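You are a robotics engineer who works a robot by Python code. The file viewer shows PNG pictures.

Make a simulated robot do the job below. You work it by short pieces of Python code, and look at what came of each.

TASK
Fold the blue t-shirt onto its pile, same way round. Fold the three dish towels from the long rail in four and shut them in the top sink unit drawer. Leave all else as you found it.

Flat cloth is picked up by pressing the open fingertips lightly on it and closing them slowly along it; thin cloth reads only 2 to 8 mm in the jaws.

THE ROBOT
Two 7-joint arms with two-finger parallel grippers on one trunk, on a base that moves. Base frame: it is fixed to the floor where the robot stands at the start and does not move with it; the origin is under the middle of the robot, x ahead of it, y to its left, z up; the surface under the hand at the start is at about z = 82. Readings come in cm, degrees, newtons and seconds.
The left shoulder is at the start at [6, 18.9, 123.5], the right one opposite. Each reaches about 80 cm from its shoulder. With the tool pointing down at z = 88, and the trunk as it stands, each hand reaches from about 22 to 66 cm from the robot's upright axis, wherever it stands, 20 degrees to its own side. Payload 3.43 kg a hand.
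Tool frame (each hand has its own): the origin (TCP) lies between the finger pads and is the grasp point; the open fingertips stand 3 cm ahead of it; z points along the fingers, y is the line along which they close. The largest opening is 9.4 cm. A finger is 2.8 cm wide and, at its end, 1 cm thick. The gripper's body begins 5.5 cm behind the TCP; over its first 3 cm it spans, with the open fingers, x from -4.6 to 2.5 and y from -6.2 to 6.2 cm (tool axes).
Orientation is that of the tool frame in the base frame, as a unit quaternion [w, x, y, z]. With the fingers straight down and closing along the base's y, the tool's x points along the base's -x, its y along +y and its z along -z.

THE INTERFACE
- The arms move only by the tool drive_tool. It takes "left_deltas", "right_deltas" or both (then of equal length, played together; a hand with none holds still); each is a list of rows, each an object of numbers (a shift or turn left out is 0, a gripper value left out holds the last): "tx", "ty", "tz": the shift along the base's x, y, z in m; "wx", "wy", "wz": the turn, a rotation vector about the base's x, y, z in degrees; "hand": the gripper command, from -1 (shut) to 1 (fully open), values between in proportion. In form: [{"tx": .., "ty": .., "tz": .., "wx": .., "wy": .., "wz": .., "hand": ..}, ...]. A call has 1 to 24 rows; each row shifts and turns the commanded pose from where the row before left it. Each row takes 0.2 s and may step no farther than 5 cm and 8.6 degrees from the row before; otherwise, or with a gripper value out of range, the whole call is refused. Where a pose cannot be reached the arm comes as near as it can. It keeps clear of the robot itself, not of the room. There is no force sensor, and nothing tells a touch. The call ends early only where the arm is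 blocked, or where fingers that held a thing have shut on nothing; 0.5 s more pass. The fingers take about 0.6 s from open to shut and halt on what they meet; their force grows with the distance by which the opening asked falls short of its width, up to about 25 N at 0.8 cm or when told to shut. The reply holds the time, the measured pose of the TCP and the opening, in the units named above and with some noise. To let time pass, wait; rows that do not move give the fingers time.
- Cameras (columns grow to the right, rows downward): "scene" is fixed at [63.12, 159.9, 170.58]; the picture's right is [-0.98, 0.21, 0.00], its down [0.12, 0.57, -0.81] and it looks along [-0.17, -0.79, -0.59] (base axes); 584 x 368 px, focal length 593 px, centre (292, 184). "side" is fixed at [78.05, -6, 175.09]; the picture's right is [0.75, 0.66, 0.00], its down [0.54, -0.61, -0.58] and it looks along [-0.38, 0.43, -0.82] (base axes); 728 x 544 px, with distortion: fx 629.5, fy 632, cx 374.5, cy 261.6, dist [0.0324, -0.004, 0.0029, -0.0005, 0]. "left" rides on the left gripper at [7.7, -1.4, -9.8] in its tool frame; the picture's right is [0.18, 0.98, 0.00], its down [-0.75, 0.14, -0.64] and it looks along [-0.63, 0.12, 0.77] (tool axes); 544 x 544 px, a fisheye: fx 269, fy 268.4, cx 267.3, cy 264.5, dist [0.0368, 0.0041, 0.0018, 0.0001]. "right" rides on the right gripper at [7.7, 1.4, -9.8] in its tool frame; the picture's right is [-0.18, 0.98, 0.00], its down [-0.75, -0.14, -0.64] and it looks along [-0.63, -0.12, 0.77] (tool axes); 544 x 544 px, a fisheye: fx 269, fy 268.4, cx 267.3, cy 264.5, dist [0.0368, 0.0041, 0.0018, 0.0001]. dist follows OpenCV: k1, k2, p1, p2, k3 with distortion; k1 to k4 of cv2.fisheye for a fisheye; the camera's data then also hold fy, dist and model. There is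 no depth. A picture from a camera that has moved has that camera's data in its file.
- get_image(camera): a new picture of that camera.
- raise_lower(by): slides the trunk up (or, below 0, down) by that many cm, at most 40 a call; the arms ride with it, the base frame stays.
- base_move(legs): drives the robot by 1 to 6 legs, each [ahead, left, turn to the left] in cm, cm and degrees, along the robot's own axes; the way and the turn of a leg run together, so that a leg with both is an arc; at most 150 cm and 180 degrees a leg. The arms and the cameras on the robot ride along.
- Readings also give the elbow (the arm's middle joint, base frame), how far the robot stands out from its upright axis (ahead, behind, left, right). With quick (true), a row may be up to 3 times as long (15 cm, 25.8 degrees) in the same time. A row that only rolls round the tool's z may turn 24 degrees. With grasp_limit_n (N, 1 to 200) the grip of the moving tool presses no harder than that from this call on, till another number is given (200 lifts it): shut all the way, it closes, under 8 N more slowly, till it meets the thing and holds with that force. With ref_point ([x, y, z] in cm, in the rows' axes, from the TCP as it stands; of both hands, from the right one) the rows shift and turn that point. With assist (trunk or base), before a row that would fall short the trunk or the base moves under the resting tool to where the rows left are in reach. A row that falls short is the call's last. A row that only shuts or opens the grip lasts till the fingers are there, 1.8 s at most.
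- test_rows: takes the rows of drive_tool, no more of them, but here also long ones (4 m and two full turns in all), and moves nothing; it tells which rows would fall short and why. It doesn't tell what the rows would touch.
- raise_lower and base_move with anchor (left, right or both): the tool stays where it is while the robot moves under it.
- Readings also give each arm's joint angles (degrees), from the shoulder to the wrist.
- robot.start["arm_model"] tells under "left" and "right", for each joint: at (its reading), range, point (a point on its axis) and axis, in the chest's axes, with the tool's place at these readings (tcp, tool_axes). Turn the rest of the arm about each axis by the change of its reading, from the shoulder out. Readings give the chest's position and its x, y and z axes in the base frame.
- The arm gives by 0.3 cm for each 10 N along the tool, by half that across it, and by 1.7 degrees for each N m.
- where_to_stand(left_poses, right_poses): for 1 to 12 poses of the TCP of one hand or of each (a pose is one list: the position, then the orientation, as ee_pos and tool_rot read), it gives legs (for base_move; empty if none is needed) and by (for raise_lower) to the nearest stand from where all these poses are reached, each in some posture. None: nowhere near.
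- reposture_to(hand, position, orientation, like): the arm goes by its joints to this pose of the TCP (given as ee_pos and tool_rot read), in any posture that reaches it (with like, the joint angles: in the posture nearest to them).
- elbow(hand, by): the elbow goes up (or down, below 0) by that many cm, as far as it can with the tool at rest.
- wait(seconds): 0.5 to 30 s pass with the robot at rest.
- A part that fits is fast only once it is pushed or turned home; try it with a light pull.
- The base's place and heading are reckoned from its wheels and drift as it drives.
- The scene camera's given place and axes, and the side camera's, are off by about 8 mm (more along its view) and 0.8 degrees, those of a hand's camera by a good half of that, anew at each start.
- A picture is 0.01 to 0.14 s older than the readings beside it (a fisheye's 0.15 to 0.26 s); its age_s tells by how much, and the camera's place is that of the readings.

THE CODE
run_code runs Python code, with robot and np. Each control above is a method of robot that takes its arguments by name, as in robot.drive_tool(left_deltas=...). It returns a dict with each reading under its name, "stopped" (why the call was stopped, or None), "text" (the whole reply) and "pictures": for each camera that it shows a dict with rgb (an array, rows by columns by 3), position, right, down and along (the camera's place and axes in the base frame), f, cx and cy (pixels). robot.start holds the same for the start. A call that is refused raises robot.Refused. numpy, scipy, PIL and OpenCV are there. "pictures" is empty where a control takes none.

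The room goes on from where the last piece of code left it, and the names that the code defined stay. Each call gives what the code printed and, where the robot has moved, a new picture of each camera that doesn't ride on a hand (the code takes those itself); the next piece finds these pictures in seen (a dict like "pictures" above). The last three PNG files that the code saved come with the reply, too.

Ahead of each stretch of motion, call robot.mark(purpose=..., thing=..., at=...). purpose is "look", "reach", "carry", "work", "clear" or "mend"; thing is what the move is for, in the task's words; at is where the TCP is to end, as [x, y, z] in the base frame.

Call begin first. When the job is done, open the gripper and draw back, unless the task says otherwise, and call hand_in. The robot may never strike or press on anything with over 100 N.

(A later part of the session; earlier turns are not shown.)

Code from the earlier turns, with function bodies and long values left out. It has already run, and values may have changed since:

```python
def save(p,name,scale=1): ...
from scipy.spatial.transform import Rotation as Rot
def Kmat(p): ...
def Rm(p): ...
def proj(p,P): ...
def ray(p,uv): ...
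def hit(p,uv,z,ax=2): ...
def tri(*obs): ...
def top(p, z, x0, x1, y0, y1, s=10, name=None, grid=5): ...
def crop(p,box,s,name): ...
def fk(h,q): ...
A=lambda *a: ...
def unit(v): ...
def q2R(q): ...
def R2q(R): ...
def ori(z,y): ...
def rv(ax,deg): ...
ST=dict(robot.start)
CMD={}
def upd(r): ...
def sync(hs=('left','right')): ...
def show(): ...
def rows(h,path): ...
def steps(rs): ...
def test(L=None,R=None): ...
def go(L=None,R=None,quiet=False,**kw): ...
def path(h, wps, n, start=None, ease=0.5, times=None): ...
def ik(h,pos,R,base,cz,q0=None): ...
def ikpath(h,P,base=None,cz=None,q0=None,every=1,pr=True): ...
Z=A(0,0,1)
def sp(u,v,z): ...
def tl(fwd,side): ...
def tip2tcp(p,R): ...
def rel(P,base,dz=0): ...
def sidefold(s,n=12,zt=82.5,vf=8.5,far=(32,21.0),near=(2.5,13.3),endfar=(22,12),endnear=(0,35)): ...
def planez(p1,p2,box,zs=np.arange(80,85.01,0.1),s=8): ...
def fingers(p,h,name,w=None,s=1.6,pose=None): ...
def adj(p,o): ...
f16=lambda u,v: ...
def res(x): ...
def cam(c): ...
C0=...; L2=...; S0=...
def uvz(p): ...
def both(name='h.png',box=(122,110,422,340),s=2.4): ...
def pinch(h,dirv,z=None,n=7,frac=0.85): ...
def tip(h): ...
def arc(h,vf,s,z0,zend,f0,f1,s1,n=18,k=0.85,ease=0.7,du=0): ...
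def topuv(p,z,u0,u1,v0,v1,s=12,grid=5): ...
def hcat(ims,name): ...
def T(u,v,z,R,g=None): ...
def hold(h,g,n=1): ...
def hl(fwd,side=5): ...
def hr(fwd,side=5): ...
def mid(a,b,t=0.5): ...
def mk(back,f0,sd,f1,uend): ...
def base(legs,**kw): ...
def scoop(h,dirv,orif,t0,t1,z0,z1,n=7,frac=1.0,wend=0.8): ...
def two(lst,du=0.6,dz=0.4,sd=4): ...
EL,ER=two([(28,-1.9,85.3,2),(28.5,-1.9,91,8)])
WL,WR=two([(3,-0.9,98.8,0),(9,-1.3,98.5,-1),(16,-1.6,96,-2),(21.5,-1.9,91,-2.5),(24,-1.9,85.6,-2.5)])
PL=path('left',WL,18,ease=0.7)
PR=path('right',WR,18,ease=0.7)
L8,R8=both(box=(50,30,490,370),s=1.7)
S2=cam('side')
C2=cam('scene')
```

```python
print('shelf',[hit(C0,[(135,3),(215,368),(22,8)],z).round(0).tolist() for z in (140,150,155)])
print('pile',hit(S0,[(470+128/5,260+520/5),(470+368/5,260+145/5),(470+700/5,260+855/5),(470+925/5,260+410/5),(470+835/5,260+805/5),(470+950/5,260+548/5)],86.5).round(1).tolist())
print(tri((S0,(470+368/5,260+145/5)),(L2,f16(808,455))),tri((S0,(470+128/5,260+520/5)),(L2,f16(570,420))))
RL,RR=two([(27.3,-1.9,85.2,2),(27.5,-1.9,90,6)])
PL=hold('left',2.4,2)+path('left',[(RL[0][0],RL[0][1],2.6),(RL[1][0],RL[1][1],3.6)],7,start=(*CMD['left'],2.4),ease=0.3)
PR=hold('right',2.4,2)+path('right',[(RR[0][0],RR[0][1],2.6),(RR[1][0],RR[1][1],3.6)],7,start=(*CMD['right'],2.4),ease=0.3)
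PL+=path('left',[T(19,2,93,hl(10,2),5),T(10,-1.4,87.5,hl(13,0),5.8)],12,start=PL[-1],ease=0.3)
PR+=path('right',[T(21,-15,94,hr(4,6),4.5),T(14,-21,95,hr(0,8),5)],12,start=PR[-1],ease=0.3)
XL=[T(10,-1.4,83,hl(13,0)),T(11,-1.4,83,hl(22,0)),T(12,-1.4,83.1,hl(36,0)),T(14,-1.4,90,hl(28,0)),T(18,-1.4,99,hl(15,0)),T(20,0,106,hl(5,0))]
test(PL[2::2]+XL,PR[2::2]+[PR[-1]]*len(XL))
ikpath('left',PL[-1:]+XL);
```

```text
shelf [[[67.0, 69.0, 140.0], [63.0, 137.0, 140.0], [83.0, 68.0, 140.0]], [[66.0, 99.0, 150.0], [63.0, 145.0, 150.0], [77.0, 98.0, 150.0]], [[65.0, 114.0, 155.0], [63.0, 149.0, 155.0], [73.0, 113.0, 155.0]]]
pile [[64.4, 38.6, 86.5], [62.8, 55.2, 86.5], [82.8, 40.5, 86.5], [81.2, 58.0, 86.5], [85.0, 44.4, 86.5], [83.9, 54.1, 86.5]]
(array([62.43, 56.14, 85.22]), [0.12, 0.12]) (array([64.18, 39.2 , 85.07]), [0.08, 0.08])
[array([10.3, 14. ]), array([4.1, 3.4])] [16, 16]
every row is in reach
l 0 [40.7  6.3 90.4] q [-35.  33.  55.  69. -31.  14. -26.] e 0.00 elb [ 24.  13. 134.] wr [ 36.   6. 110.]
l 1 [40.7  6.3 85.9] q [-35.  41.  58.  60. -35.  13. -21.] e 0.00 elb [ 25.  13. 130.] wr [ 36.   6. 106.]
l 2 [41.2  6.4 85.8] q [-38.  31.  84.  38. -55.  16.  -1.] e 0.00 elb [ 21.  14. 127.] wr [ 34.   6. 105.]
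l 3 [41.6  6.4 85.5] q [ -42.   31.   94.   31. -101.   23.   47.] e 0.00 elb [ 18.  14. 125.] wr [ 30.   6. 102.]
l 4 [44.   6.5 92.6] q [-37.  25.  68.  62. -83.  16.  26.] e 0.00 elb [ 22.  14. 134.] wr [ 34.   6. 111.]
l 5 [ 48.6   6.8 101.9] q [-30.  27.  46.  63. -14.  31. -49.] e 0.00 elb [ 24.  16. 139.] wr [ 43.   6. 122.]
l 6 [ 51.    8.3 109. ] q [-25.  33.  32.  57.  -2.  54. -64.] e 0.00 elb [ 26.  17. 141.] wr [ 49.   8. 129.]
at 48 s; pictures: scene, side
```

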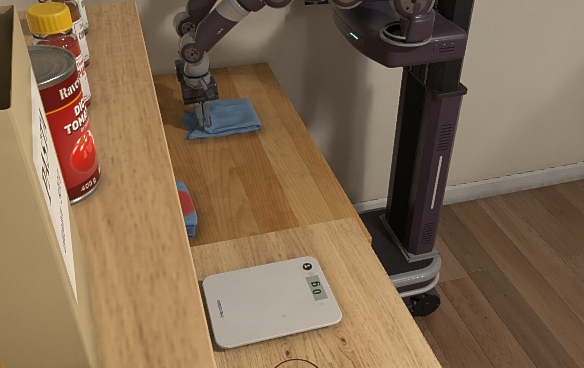

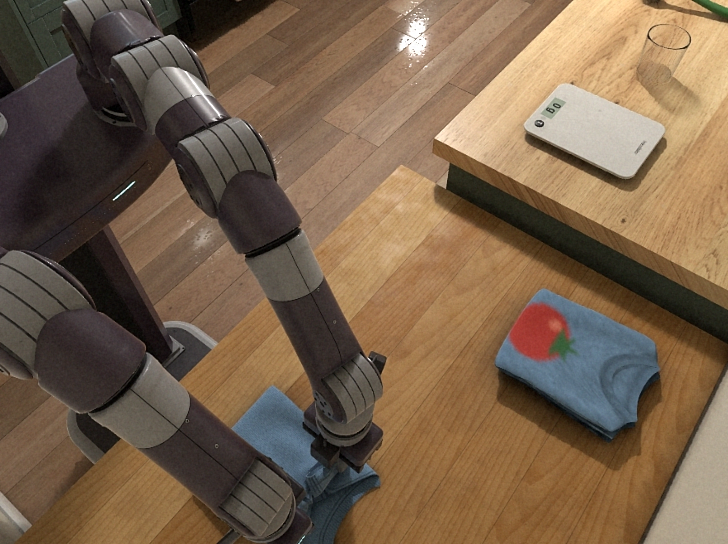

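```python
robot.mark(purpose='reach',thing='blue t-shirt',at=PL[-1][0].tolist())
test(PL,PR); go(PL,PR); L8,R8=both(box=(50,30,490,370),s=1.7); S2=cam('side'); C2=cam('scene')
hcat([topuv(p,83.3,-2,40,-18,16,12) for p in (S2,L8,R8,C2)],'a.png')
```

```text
[array([2.1, 1.9]), array([2.1, 1.9])] [21, 21]
every row is in reach
left [40.75  6.29 90.44] err [ 0.06 -0.05  0.02] 0.2° z [ 0.23  0.01 -0.97] y [0.97 0.05 0.23] w 5.68 q [-35.9, 43.1, 34.5, 85.6, -52.6, 9.5, -3.4]
right [ 46.53 -13.43  97.94] err [ 0.02 -0.05 -0.03] 0.2° z [-0.01  0.14 -0.99] y [-1.   -0.06 -0.  ] w 4.9 q [10.8, 42.6, 14.1, 97.8, 17.2, 27.7, -115.7]
base [-1.25, 7.11, 3.8] chest z 123.81 t 53.6 stopped None
at 54 s; pictures: scene, side, h.png, a.png
```

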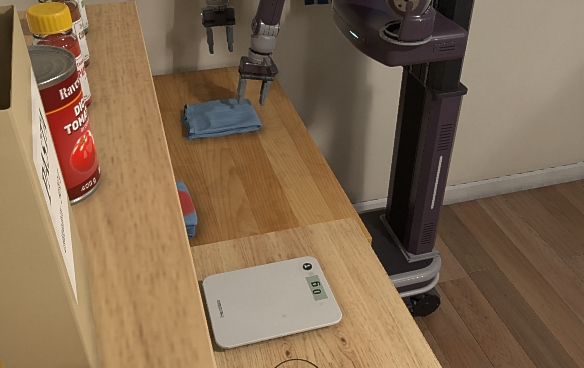

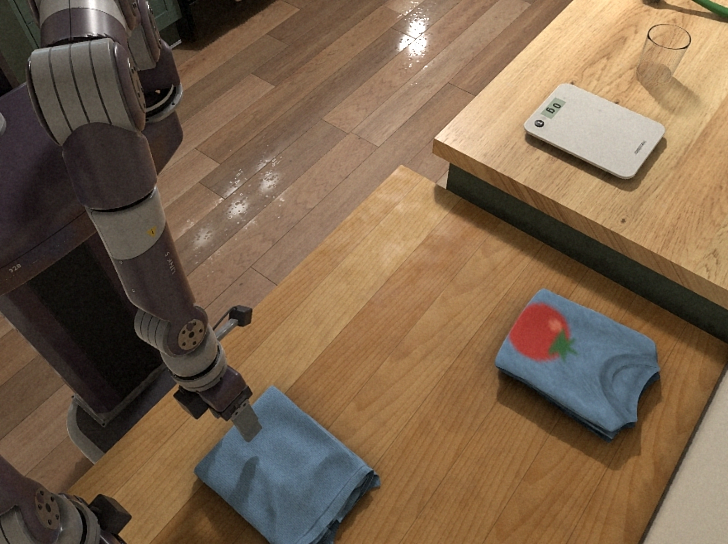

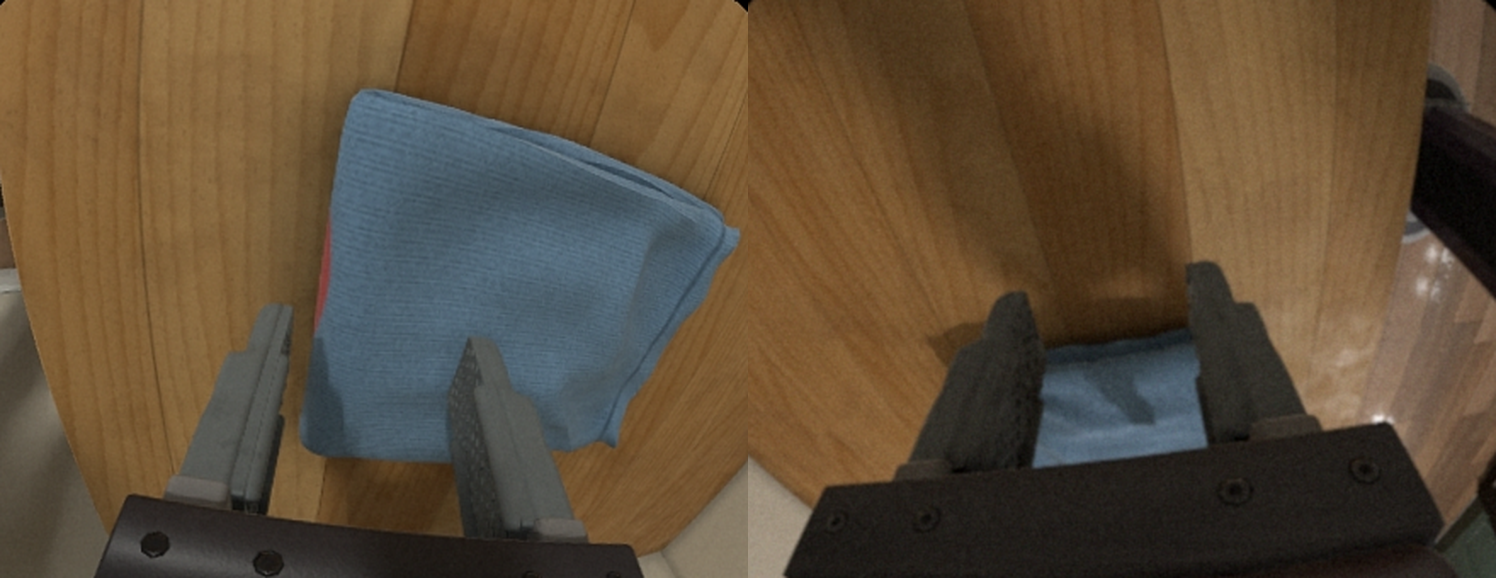

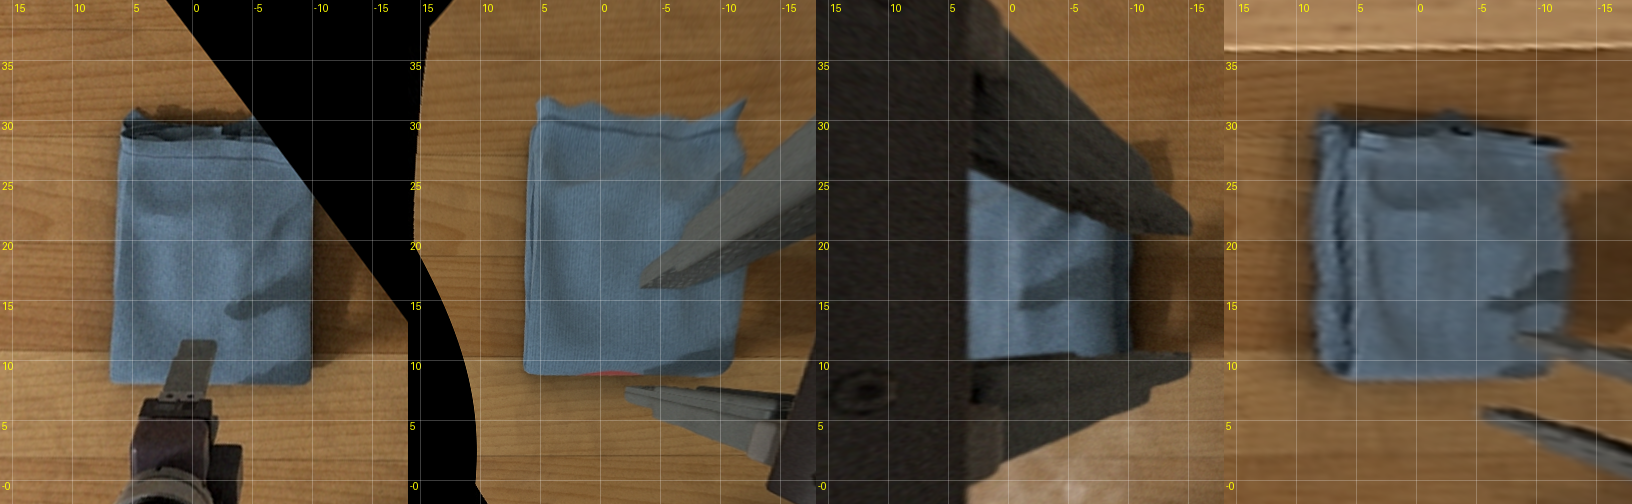

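```python
def edge(w,ufar,v,h=1.5,zt=82.2,press=0.2,cap=35):
    th=min(np.degrees(np.arcsin(min(1,h/(w+1)))),cap); s,c=np.sin(np.radians(th)),np.cos(np.radians(th))
    return T(ufar-w/2*c,v,zt+(w/2+1)*s-press,hl(th,0),w)
e0=edge(5.8,13.3,-1.6)
PL=path('left',[e0],7,ease=0.9)
robot.mark(purpose='reach',thing='blue t-shirt',at=e0[0].tolist())
go(PL); L9,R9=both()
```

```text
left [41.13  6.14 86.04] err [-0.06 -0.03  0.25] 0.3° z [ 0.22  0.01 -0.97] y [0.97 0.05 0.22] w 5.68 q [-35.7, 49.8, 38.2, 76.2, -55.3, 9.0, -0.8]
right [ 46.46 -13.41  97.97] err [-0.05 -0.03 -0.  ] 0.2° z [-0.01  0.14 -0.99] y [-1.   -0.06 -0.  ] w 4.9 q [10.8, 42.7, 14.1, 97.8, 17.2, 27.7, -115.7]
base [-1.25, 7.11, 3.8] chest z 123.81 t 55.3 stopped None
at 55 s; pictures: scene, side, h.png
```

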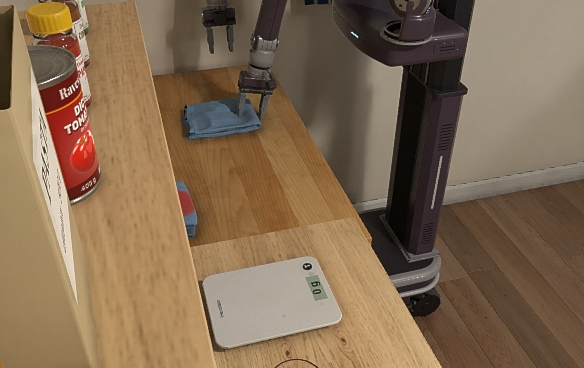

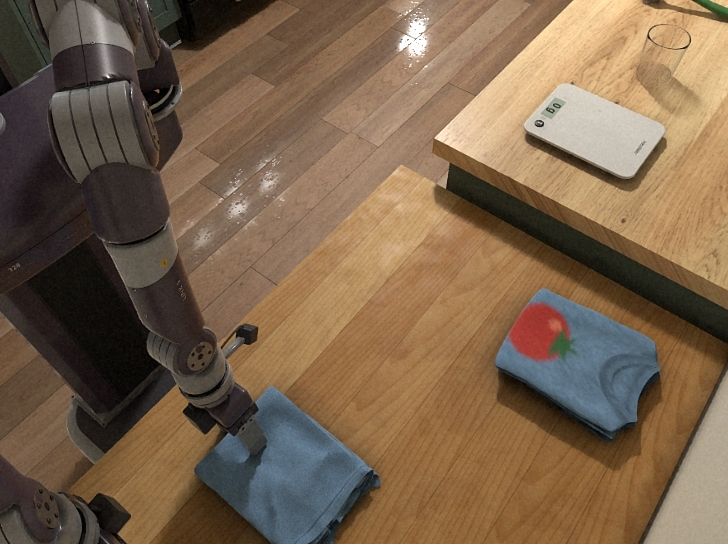

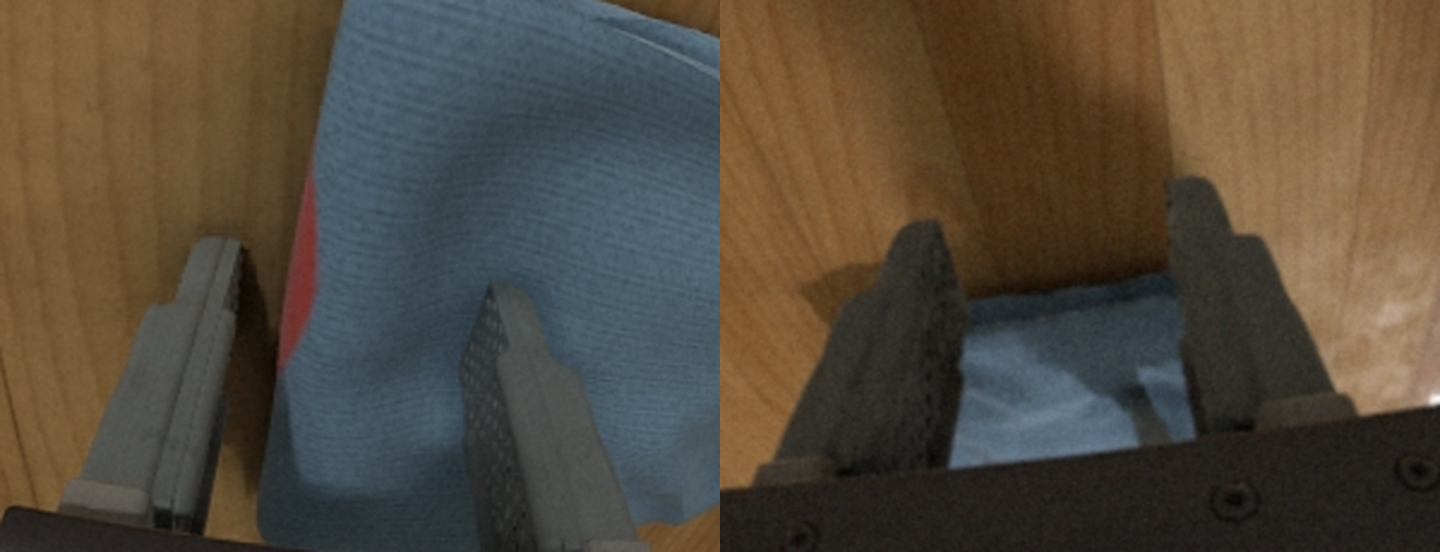

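```python
PL=[edge(w,13.3,-1.6,h=1.45,press=0.15) for w in (5.3,4.8,4.3,3.8,3.3,2.8,2.4,2.0,1.7,1.5)]
PL+=[(PL[-1][0],PL[-1][1],0)]*3
robot.mark(purpose='work',thing='blue t-shirt',at=PL[-1][0].tolist())
test(PL); go(PL); L9,R9=both()
```

```text
[array([0.2, 3.7])] [13]
every row is in reach
left [42.38  6.21 85.75] err [ 0.04 -0.02  0.24] 0.4° z [ 0.58  0.03 -0.82] y [0.81 0.04 0.58] w 0.95 q [-41.6, 30.7, 93.3, 30.7, -97.3, 22.5, 42.9]
right [ 46.53 -13.42  97.94] err [ 0.02 -0.04 -0.03] 0.2° z [-0.01  0.14 -0.99] y [-1.   -0.06 -0.  ] w 4.9 q [10.8, 42.5, 13.9, 97.8, 17.0, 28.0, -115.5]
base [-1.24, 7.11, 3.8] chest z 123.57 t 58.2 stopped None
at 58 s; pictures: scene, side, h.png
```

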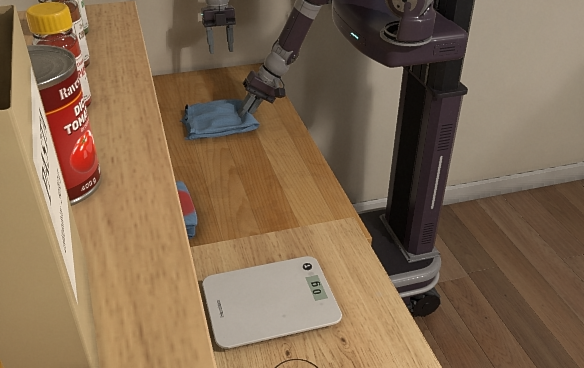

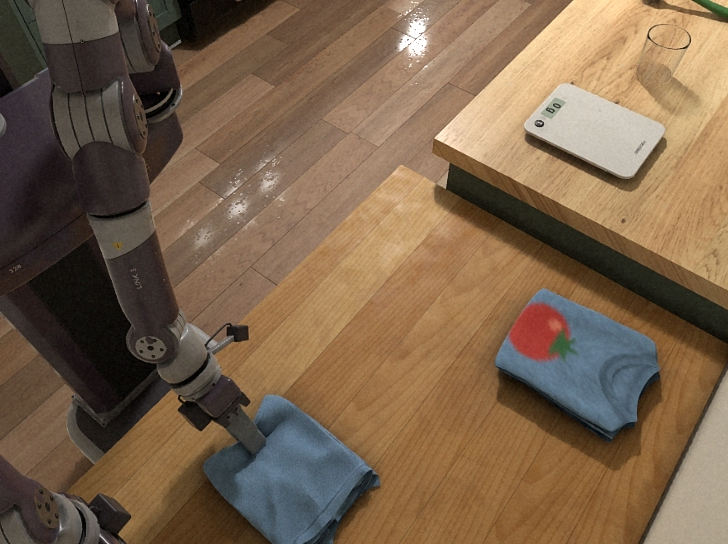

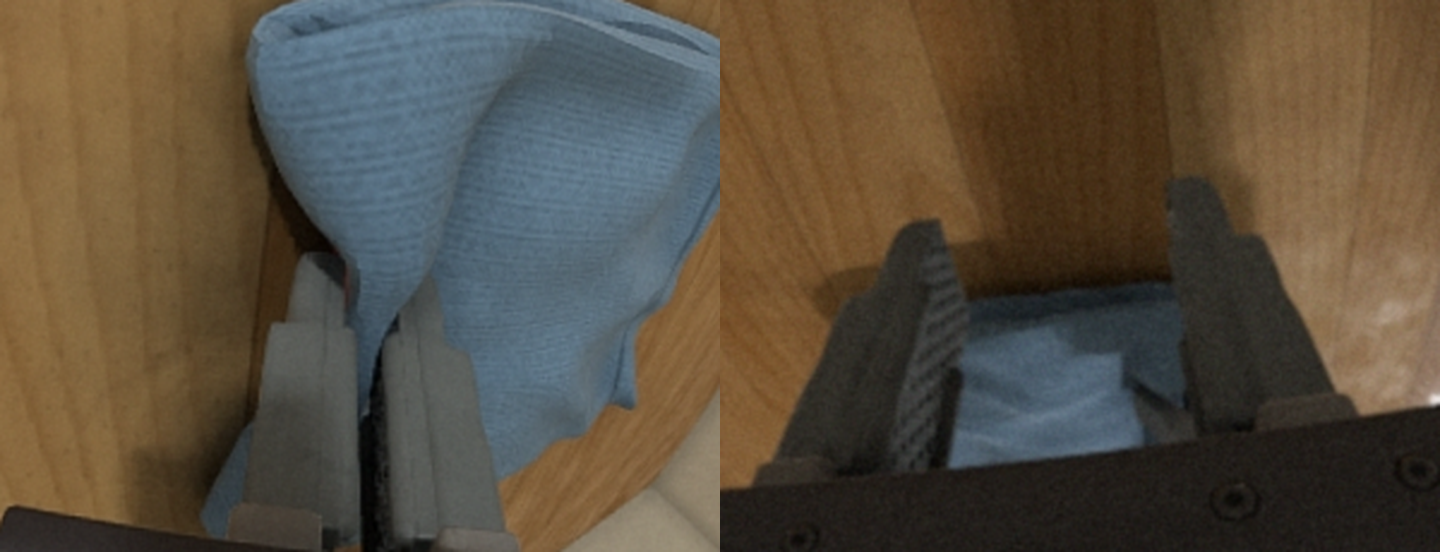

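```python
PL=path('left',[T(14,-1.6,89,hl(30,0)),T(18,-1.6,98,hl(18,0)),T(20,0,106.5,hl(7,0))],15,ease=0.7)
robot.mark(purpose='carry',thing='blue t-shirt',at=PL[-1][0].tolist())
test(PL); go(PL); L9,R9=both(box=(50,30,490,470),s=1.7)
S2=cam('side'); C2=cam('scene')
crop(C2,(150,0,320,170),5,'a.png')
```

```text
[array([2.9, 3.4])] [15]
every row is in reach
left [ 50.96   8.33 109.47] err [ 0.06 -0.   -0.01] 0.3° z [ 0.13  0.01 -0.99] y [0.99 0.06 0.13] w 0.85 q [-26.1, 44.0, 1.1, 82.9, -4.6, 45.4, -61.4]
right [ 46.54 -13.41  97.93] err [ 0.03 -0.03 -0.04] 0.2° z [-0.01  0.14 -0.99] y [-1.   -0.06 -0.  ] w 4.9 q [10.8, 40.9, 17.0, 96.1, 17.0, 28.1, -115.4]
base [-1.25, 7.11, 3.8] chest z 123.68 t 61.7 stopped None
at 63 s; pictures: scene, side, h.png, a.png
```

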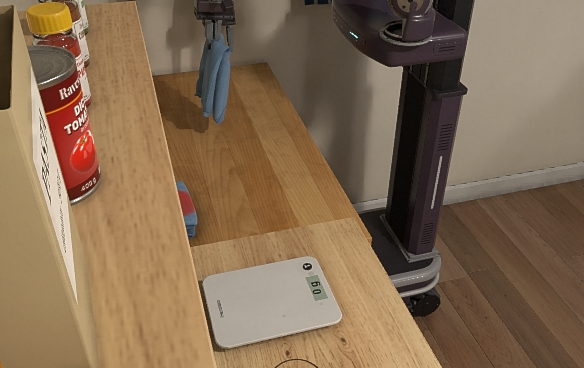

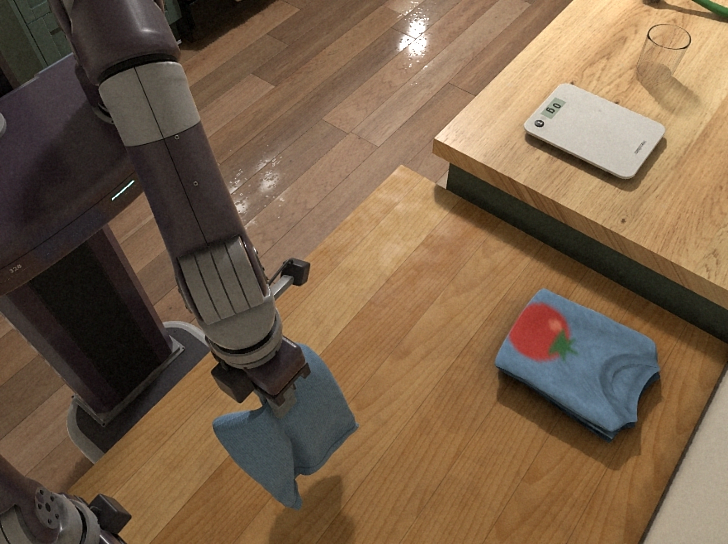

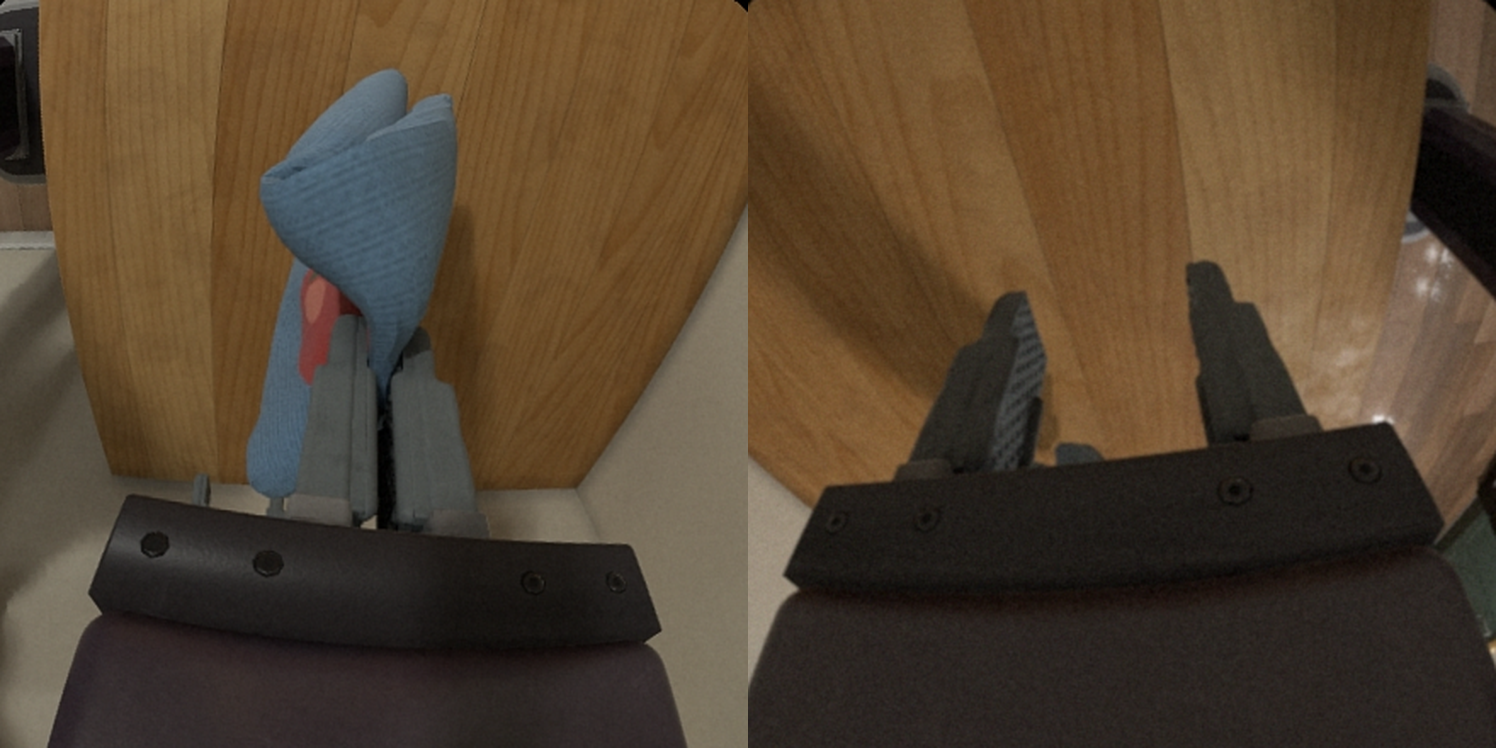

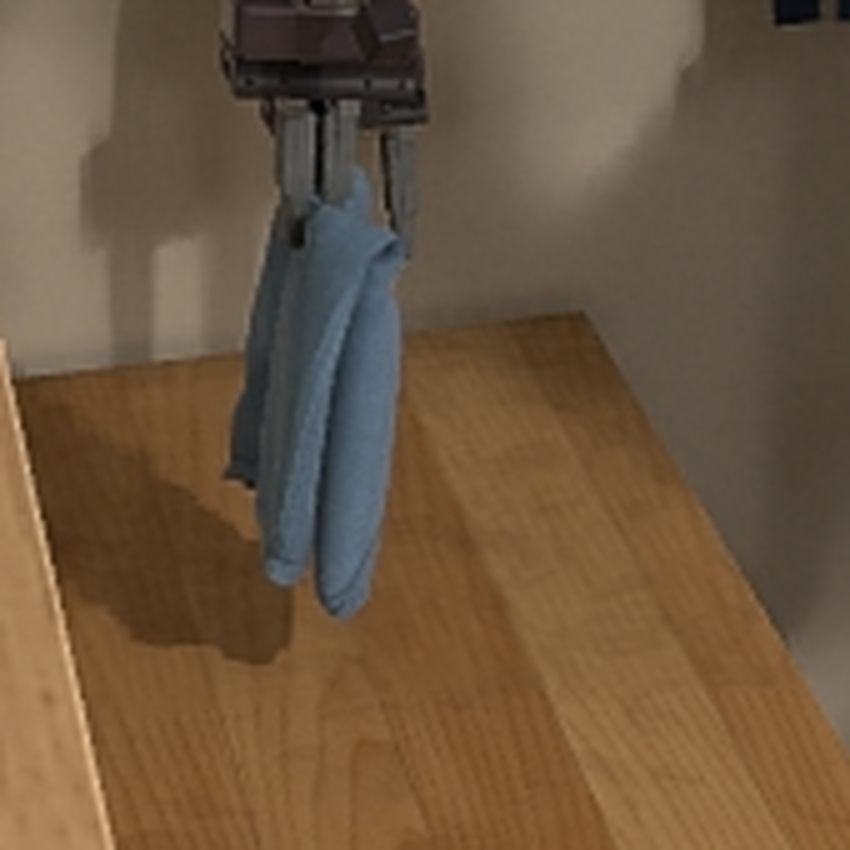

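```python
for y in (10,14): print(hit(C2,[(218.6,123.6),(207,117)],y,ax=1).round(1))
P0=A(63.3,47.6,0); PU=rv(Z,6).apply([1,0,0]); PV=rv(Z,6).apply([0,1,0])
def pp(p,q,z): return P0+p*PU+q*PV+z*Z
def hp(t): return rv(PV,-t)*ori(-Z,-PU)
def TP(p,q,z,t,g=None): return (tip2tcp(pp(p,q,z),hp(t)),hp(t),g)
b0=A(ST['robot x, y, heading']); b1=A(8.0,22.85,6.0)
goal=rel([TP(-8,0,108,12)],b1)[0]
p0,Ra=CMD['left']
def turn(Ra,Rb,t,roll):
    Rb0=Rb*Rot.from_rotvec([0,0,-np.radians(roll)])
    return mid(Ra,Rb0,t)*Rot.from_rotvec([0,0,np.radians(roll)*t])
PL=[]
for i in range(1,25):
    t=i/24; t=t-0.1*np.sin(2*np.pi*t)/(2*np.pi)
    PL.append((p0+(goal[0]-p0)*t,turn(Ra,goal[1],t,-180),None))
test(PL); ikpath('left',PL,every=6)
LAY=[TP(-8,0,108,12),TP(8,0,109,30),TP(22,0,107,48),TP(20,0,103,52),TP(13,0,98.5,56),TP(8,0,93.5,60),TP(4,0,88,64),TP(-3,0,89,64)]
test(PL[1::2]+rel(LAY,b1)); ikpath('left',LAY,base=b1,q0=[0,40,5,85,0,35,90]);
```

```text
[[51.4 10.  83.1]
 [54.5 10.  85.7]]
[[51.7 14.  85.4]
 [54.7 14.  87.9]]
[array([1. , 8.3])] [24]
every row is in reach
l 0 [ 50.7   9.1 109.5] q [-25.  44.   1.  83.  -4.  45. -56.] e 0.00 elb [ 26.  17. 144.] wr [ 48.   9. 130.]
l 6 [ 49.6  14.1 109.9] q [-20.  38.   4.  91.  -4.  40. -18.] e 0.00 elb [ 25.  20. 146.] wr [ 47.  14. 130.]
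l 12 [ 48.4  19.7 110.3] q [-13.  32.   6.  98.  -4.  35.  24.] e 0.00 elb [ 24.  23. 148.] wr [ 45.  19. 130.]
l 18 [ 47.2  25.1 110.7] q [ -6.  28.   7. 103.  -2.  31.  63.] e 0.00 elb [ 23.  26. 149.] wr [ 43.  25. 131.]
l 23 [ 46.4  29.1 110.9] q [  0.  26.   8. 105.   0.  29.  90.] e 0.00 elb [ 22.  28. 149.] wr [ 42.  29. 131.]
[array([15.1, 18. ])] [20]
every row is in reach
l 0 [ 54.7  46.7 110.9] q [  0.  25.  10. 104.   0.  29.  90.] e 0.00 elb [ 30.  44. 149.] wr [ 50.  46. 131.]
l 1 [ 69.8  48.3 111.6] q [ 0. 43.  5. 81.  0. 21. 90.] e 0.00 elb [ 36.  45. 144.] wr [ 60.  47. 129.]
l 2 [ 83.   49.7 109. ] q [ 0. 69. -2. 51.  0. 14. 90.] e 0.00 elb [ 42.  45. 132.] wr [ 68.  48. 123.]
l 3 [ 80.8  49.4 104.8] q [ 0. 66.  4. 61. -1. -3. 91.] e 0.00 elb [ 42.  45. 133.] wr [ 65.  48. 117.]
l 4 [ 73.8  48.7 100.2] q [  0.  57.  16.  79.  -0. -28.  90.] e 0.00 elb [ 41.  45. 134.] wr [ 57.  47. 112.]
l 5 [68.7 48.2 95. ] q [  0.  58.  24.  84.  -0. -46.  90.] e 0.00 elb [ 41.  45. 131.] wr [ 51.  46. 105.]
l 6 [64.6 47.7 89.3] q [  0.  66.  30.  82.  -0. -61.  90.] e 0.00 elb [ 42.  45. 125.] wr [46. 46. 98.]
l 7 [57.6 47.  90.3] q [  0.  59.  37.  93.  -0. -74.  90.] e 0.00 elb [ 41.  45. 127.] wr [39. 45. 99.]
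at 64 s; pictures: scene, side
```

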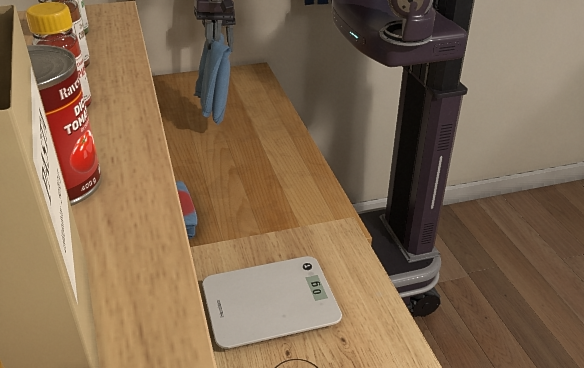

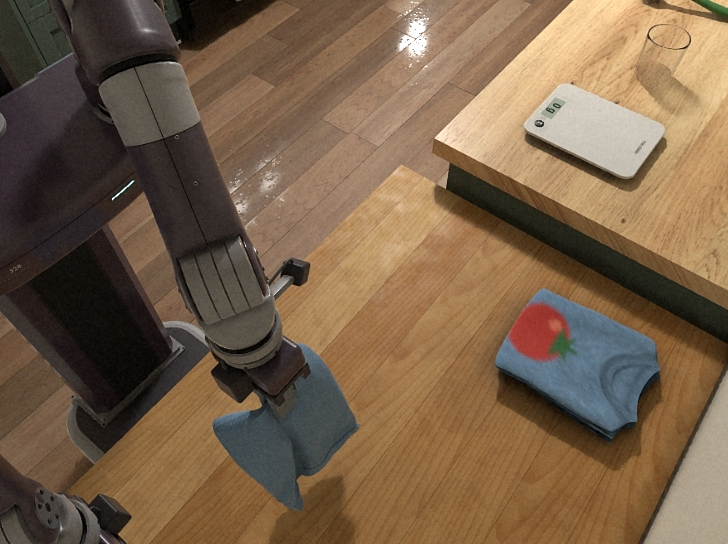

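```python
def leg_to(b1):
    b0=A(ST['robot x, y, heading']); dth=(b1[2]-b0[2]+180)%360-180
    d=rv(Z,-(b0[2]+dth/2)).apply([b1[0]-b0[0],b1[1]-b0[1],0])
    k=1 if abs(dth)<1e-6 else np.radians(dth/2)/np.sin(np.radians(dth/2))
    return [float(d[0]*k),float(d[1]*k),float(dth)]
robot.mark(purpose='carry',thing='blue t-shirt',at=TP(-8,0,108,12)[0].tolist())
go(PL); print(leg_to(b1)); base([leg_to(b1)])
L9,R9=both(box=(50,30,490,470),s=1.7); S2=cam('side'); C2=cam('scene')
```

```text
left [ 46.49  29.26 111.  ] err [0.14 0.11 0.07] 0.3° z [ 0.21  0.02 -0.98] y [-0.98 -0.06 -0.21] w 0.82 q [-0.2, 23.6, 11.2, 104.2, -0.4, 28.9, 90.3]
right [ 46.52 -13.35  97.96] err [ 0.01  0.03 -0.01] 0.2° z [-0.01  0.14 -0.99] y [-1.   -0.06 -0.  ] w 4.9 q [10.8, 41.0, 17.0, 96.0, 16.9, 28.2, -115.4]
base [-1.25, 7.11, 3.8] chest z 123.69 t 68.8 stopped None
[10.561305141424864, 14.893283318126329, 2.1999999999999886]
left [ 54.73  46.5  111.01] err [0. 0. 0.] 0.0° z [ 0.21  0.02 -0.98] y [-0.97 -0.1  -0.21] w 0.82 q [-0.2, 23.5, 11.3, 104.3, -0.2, 28.8, 90.4]
right [56.45  3.98 98.01] err [0. 0. 0.] 0.0° z [-0.01  0.14 -0.99] y [-1.  -0.1 -0. ] w 4.9 q [10.8, 40.9, 17.0, 96.2, 16.9, 28.1, -115.4]
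base [7.97, 22.98, 6.0] chest z 123.7 t 71.0 stopped None
at 72 s; pictures: scene, side, h.png
```

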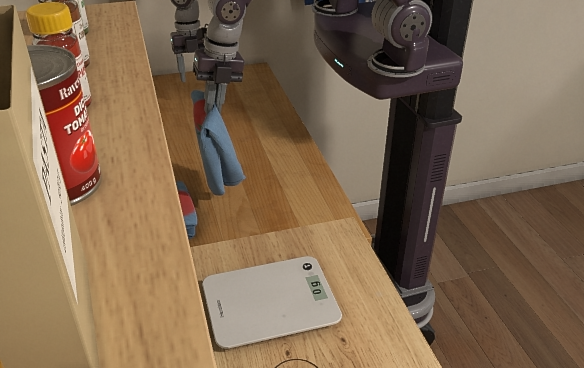

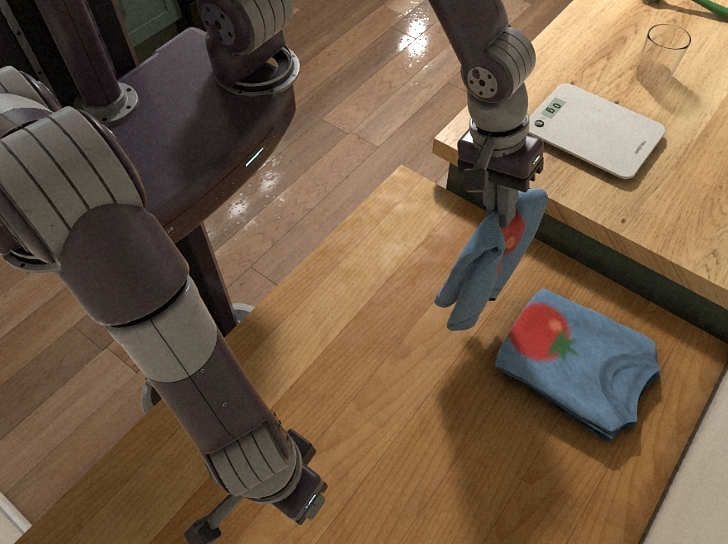

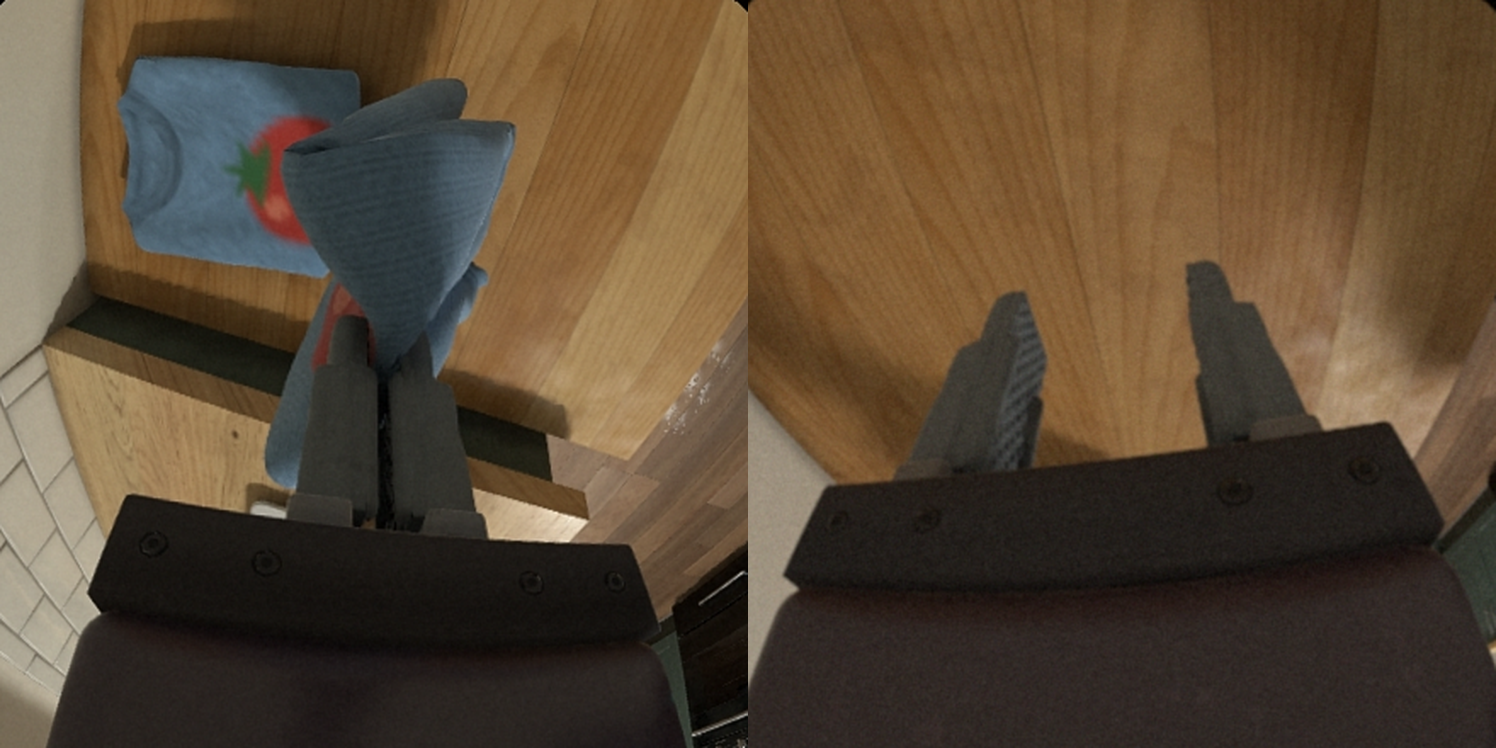

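```python
def pq(X): X=A(X)-P0; return np.stack([X@PU,X@PV,X@Z],-1).round(1)
f17=lambda u,v:(50+(u+.5)/1.7-.5,30+(v+.5)/1.7-.5)
print('tip',pq(tip('left')))
for n,a,b in(('collar R',(460,330),f17(458,80)),('hem R',(436,303),f17(514,123)),('top R',(494,213),f17(284,152)),('top L',(540,190),f17(275,484))):
    X,e=tri((S2,a),(L9,b)); print(n,pq(X),e)
for n,a,b in(('pile nearR',(495.6,364),f17(358,71)),('pile farR',(610,431),f17(137,59)),('pile farL',(655,342),f17(137,248)),('neckR',(637,421),f17(119,103)),('neckL',(660,370),f17(124,208)),('leaf',(577.5,354),f17(224,168))):
    X,e=tri((S0,a),(L9,b)); print(n,pq(X),e)
print(pq(hit(L9,[f17(358,71),f17(137,59),f17(137,248),f17(119,103),f17(124,208),f17(323,275)],85.5)))
print('wall',pq(hit(L9,[f17(81,100),f17(87,262)],82)))
crop(C2,(160,60,280,220),6,'a.png'); crop(S2,(400,150,600,350),5,'b.png')
```

```text
tip [ -8.   -0.2 108.1]
collar R [-7.1 -9.3 90.3] [0.54, 0.54]
hem R [-11.6  -8.   92. ] [0.17, 0.17]
top R [ -6.7  -7.3 116.1] [0.59, 0.59]
top L [ -5.1   6.4 109. ] [0.12, 0.12]
pile nearR [-0.2 -8.7 85.5] [0.23, 0.23]
pile farR [18.8 -8.5 85.5] [0.07, 0.07]
pile farL [19.   9.3 85.5] [0.13, 0.13]
neckR [21.5 -4.4 84.6] [0.02, 0.02]
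neckL [21.5  5.9 84.2] [0.09, 0.09]
leaf [ 9.8  0.5 85.1] [0.01, 0.01]
[[-0.4 -8.8 85.5]
 [18.8 -8.5 85.5]
 [19.1  9.5 85.5]
 [20.7 -4.6 85.5]
 [20.5  5.5 85.5]
 [-0.3  8.1 85.5]]
wall [[28.9 -4.4 82. ]
 [29.9 14.4 82. ]]
at 72 s; pictures: a.png, b.png
```

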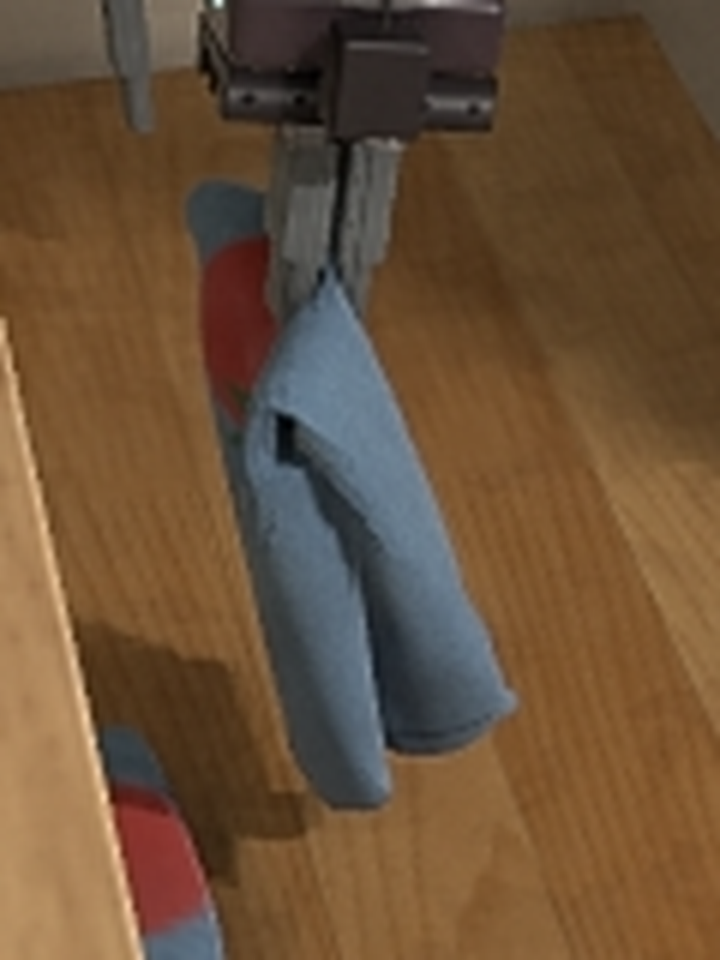

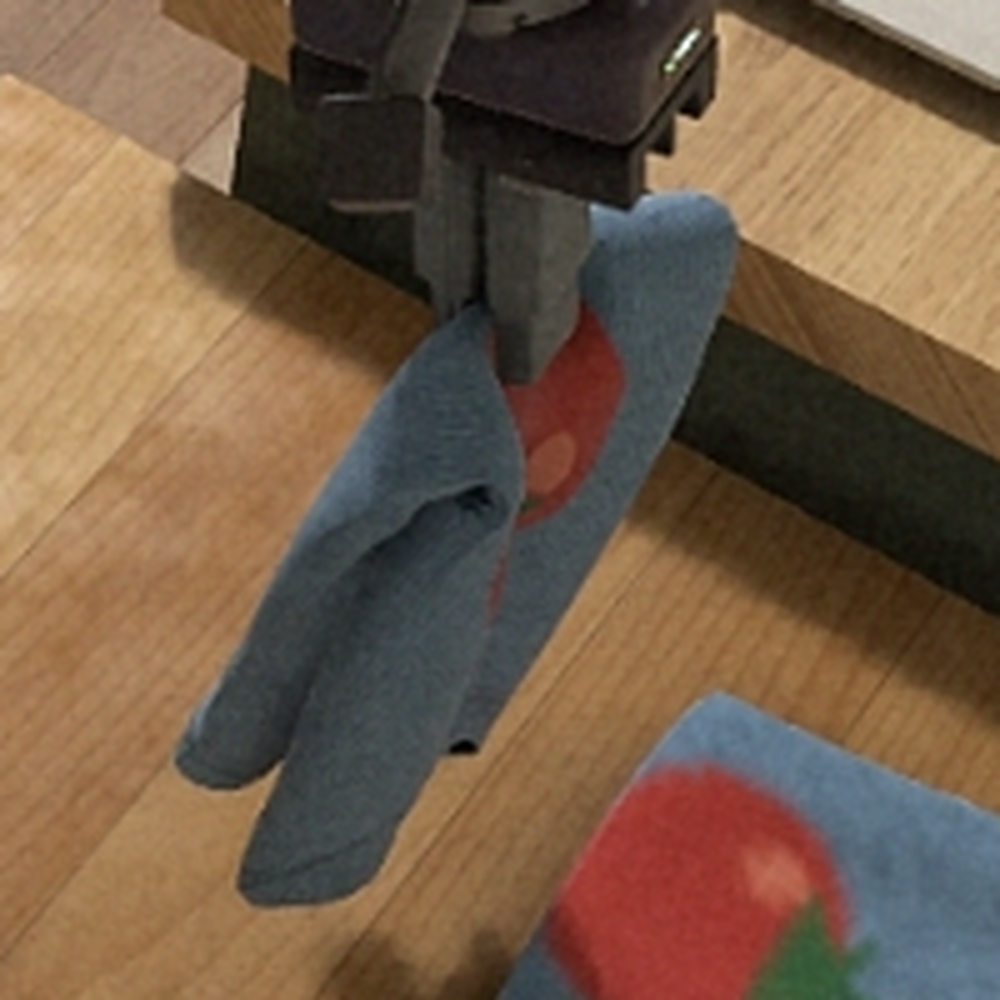

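```python
PL=path('left',[TP(6,0.3,108.5,34),TP(21,0.4,105.5,56)],14,ease=0.8)
robot.mark(purpose='carry',thing='blue t-shirt',at=PL[-1][0].tolist())
test(PL); go(PL); robot.wait(seconds=0.5) if False else None
L10=cam('left'); S2=cam('side'); save(L10,'L.png',1.7); crop(S2,(500,200,728,480),4,'b.png')
```

```text
[array([3.5, 5.8])] [14]
every row is in reach
left [ 81.75  49.92 107.12] err [ 0.08 -0.01 -0.06] 0.4° z [ 0.82  0.09 -0.56] y [-0.56 -0.06 -0.83] w 0.78 q [0.4, 57.8, 17.3, 53.4, -2.2, -4.5, 92.0]
right [56.49  3.98 97.99] err [ 0.04  0.   -0.02] 0.2° z [-0.01  0.14 -0.99] y [-1.   -0.09 -0.  ] w 4.9 q [10.9, 40.8, 17.1, 96.3, 17.0, 28.1, -115.5]
base [7.97, 22.98, 6.0] chest z 123.68 t 75.4 stopped None
at 76 s; pictures: scene, side, L.png, b.png
```

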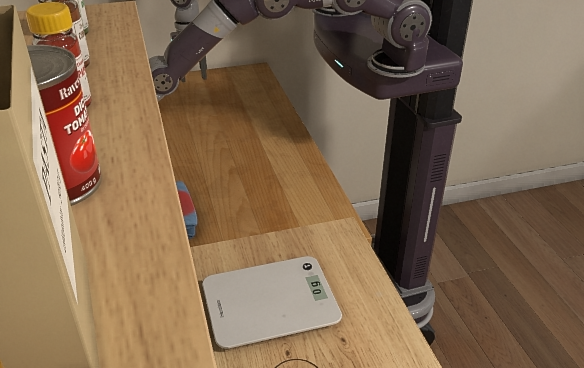

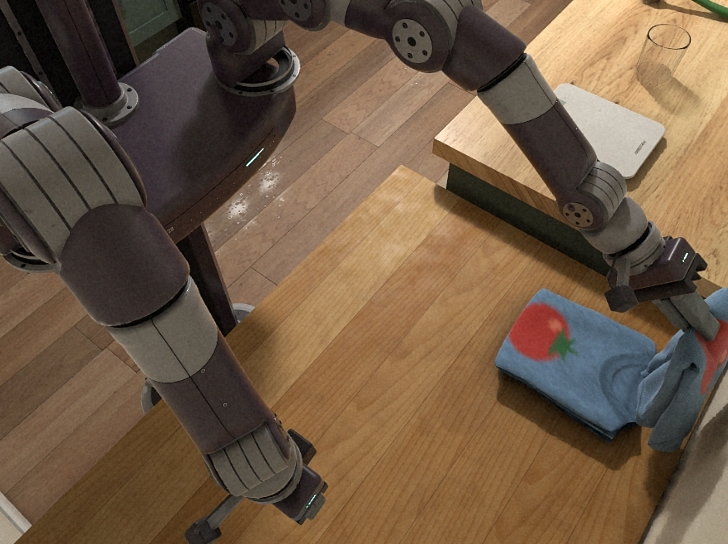

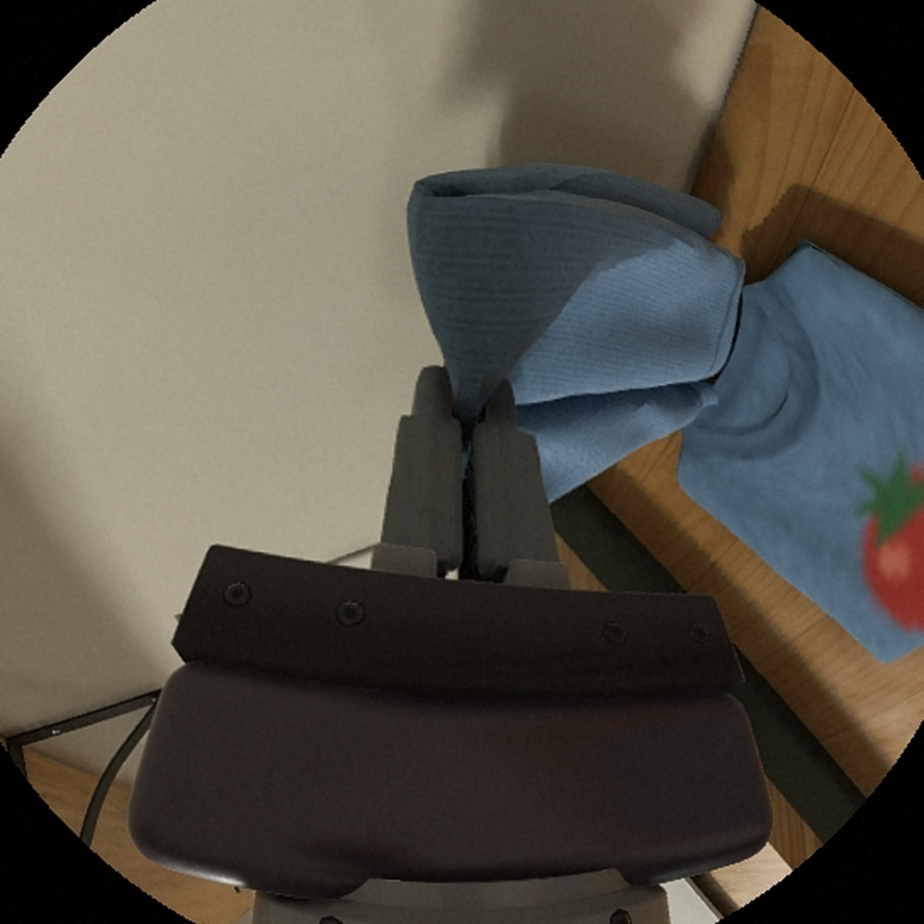

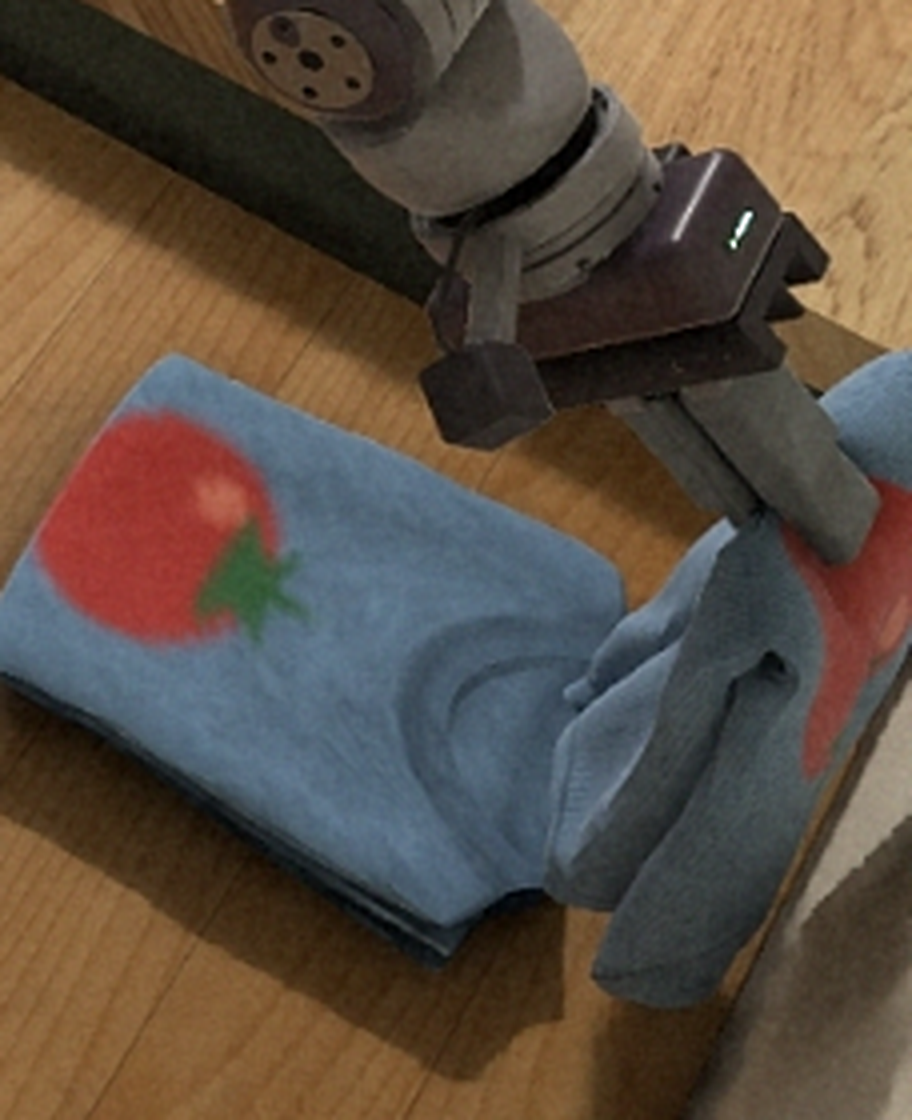

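```python
g17=lambda u,v:((u+.5)/1.7-.5,(v+.5)/1.7-.5)
for n,a,b in(('hem R',(637,421),g17(745,263)),('collar R',(648.5,443),g17(721,216)),('pleat',(641,373),g17(718,402)),('hem mid',(639,388),g17(722,372)),('top R',(695,366),g17(415,188))):
    X,e=tri((S2,a),(L10,b)); print(n,pq(X),e)
print(pq(tip('left')))
```

```text
hem R [21.3 -5.5 86.8] [0.14, 0.14]
collar R [23.9 -7.5 86.4] [0.2, 0.2]
pleat [19.3  3.1 85.3] [0.25, 0.25]
hem mid [20.3  1.6 83.8] [0.46, 0.46]
top R [ 21.6  -6.7 107.7] [0.36, 0.36]
[ 21.    0.4 105.5]
at 76 s; pictures: none, as the robot has not moved
```

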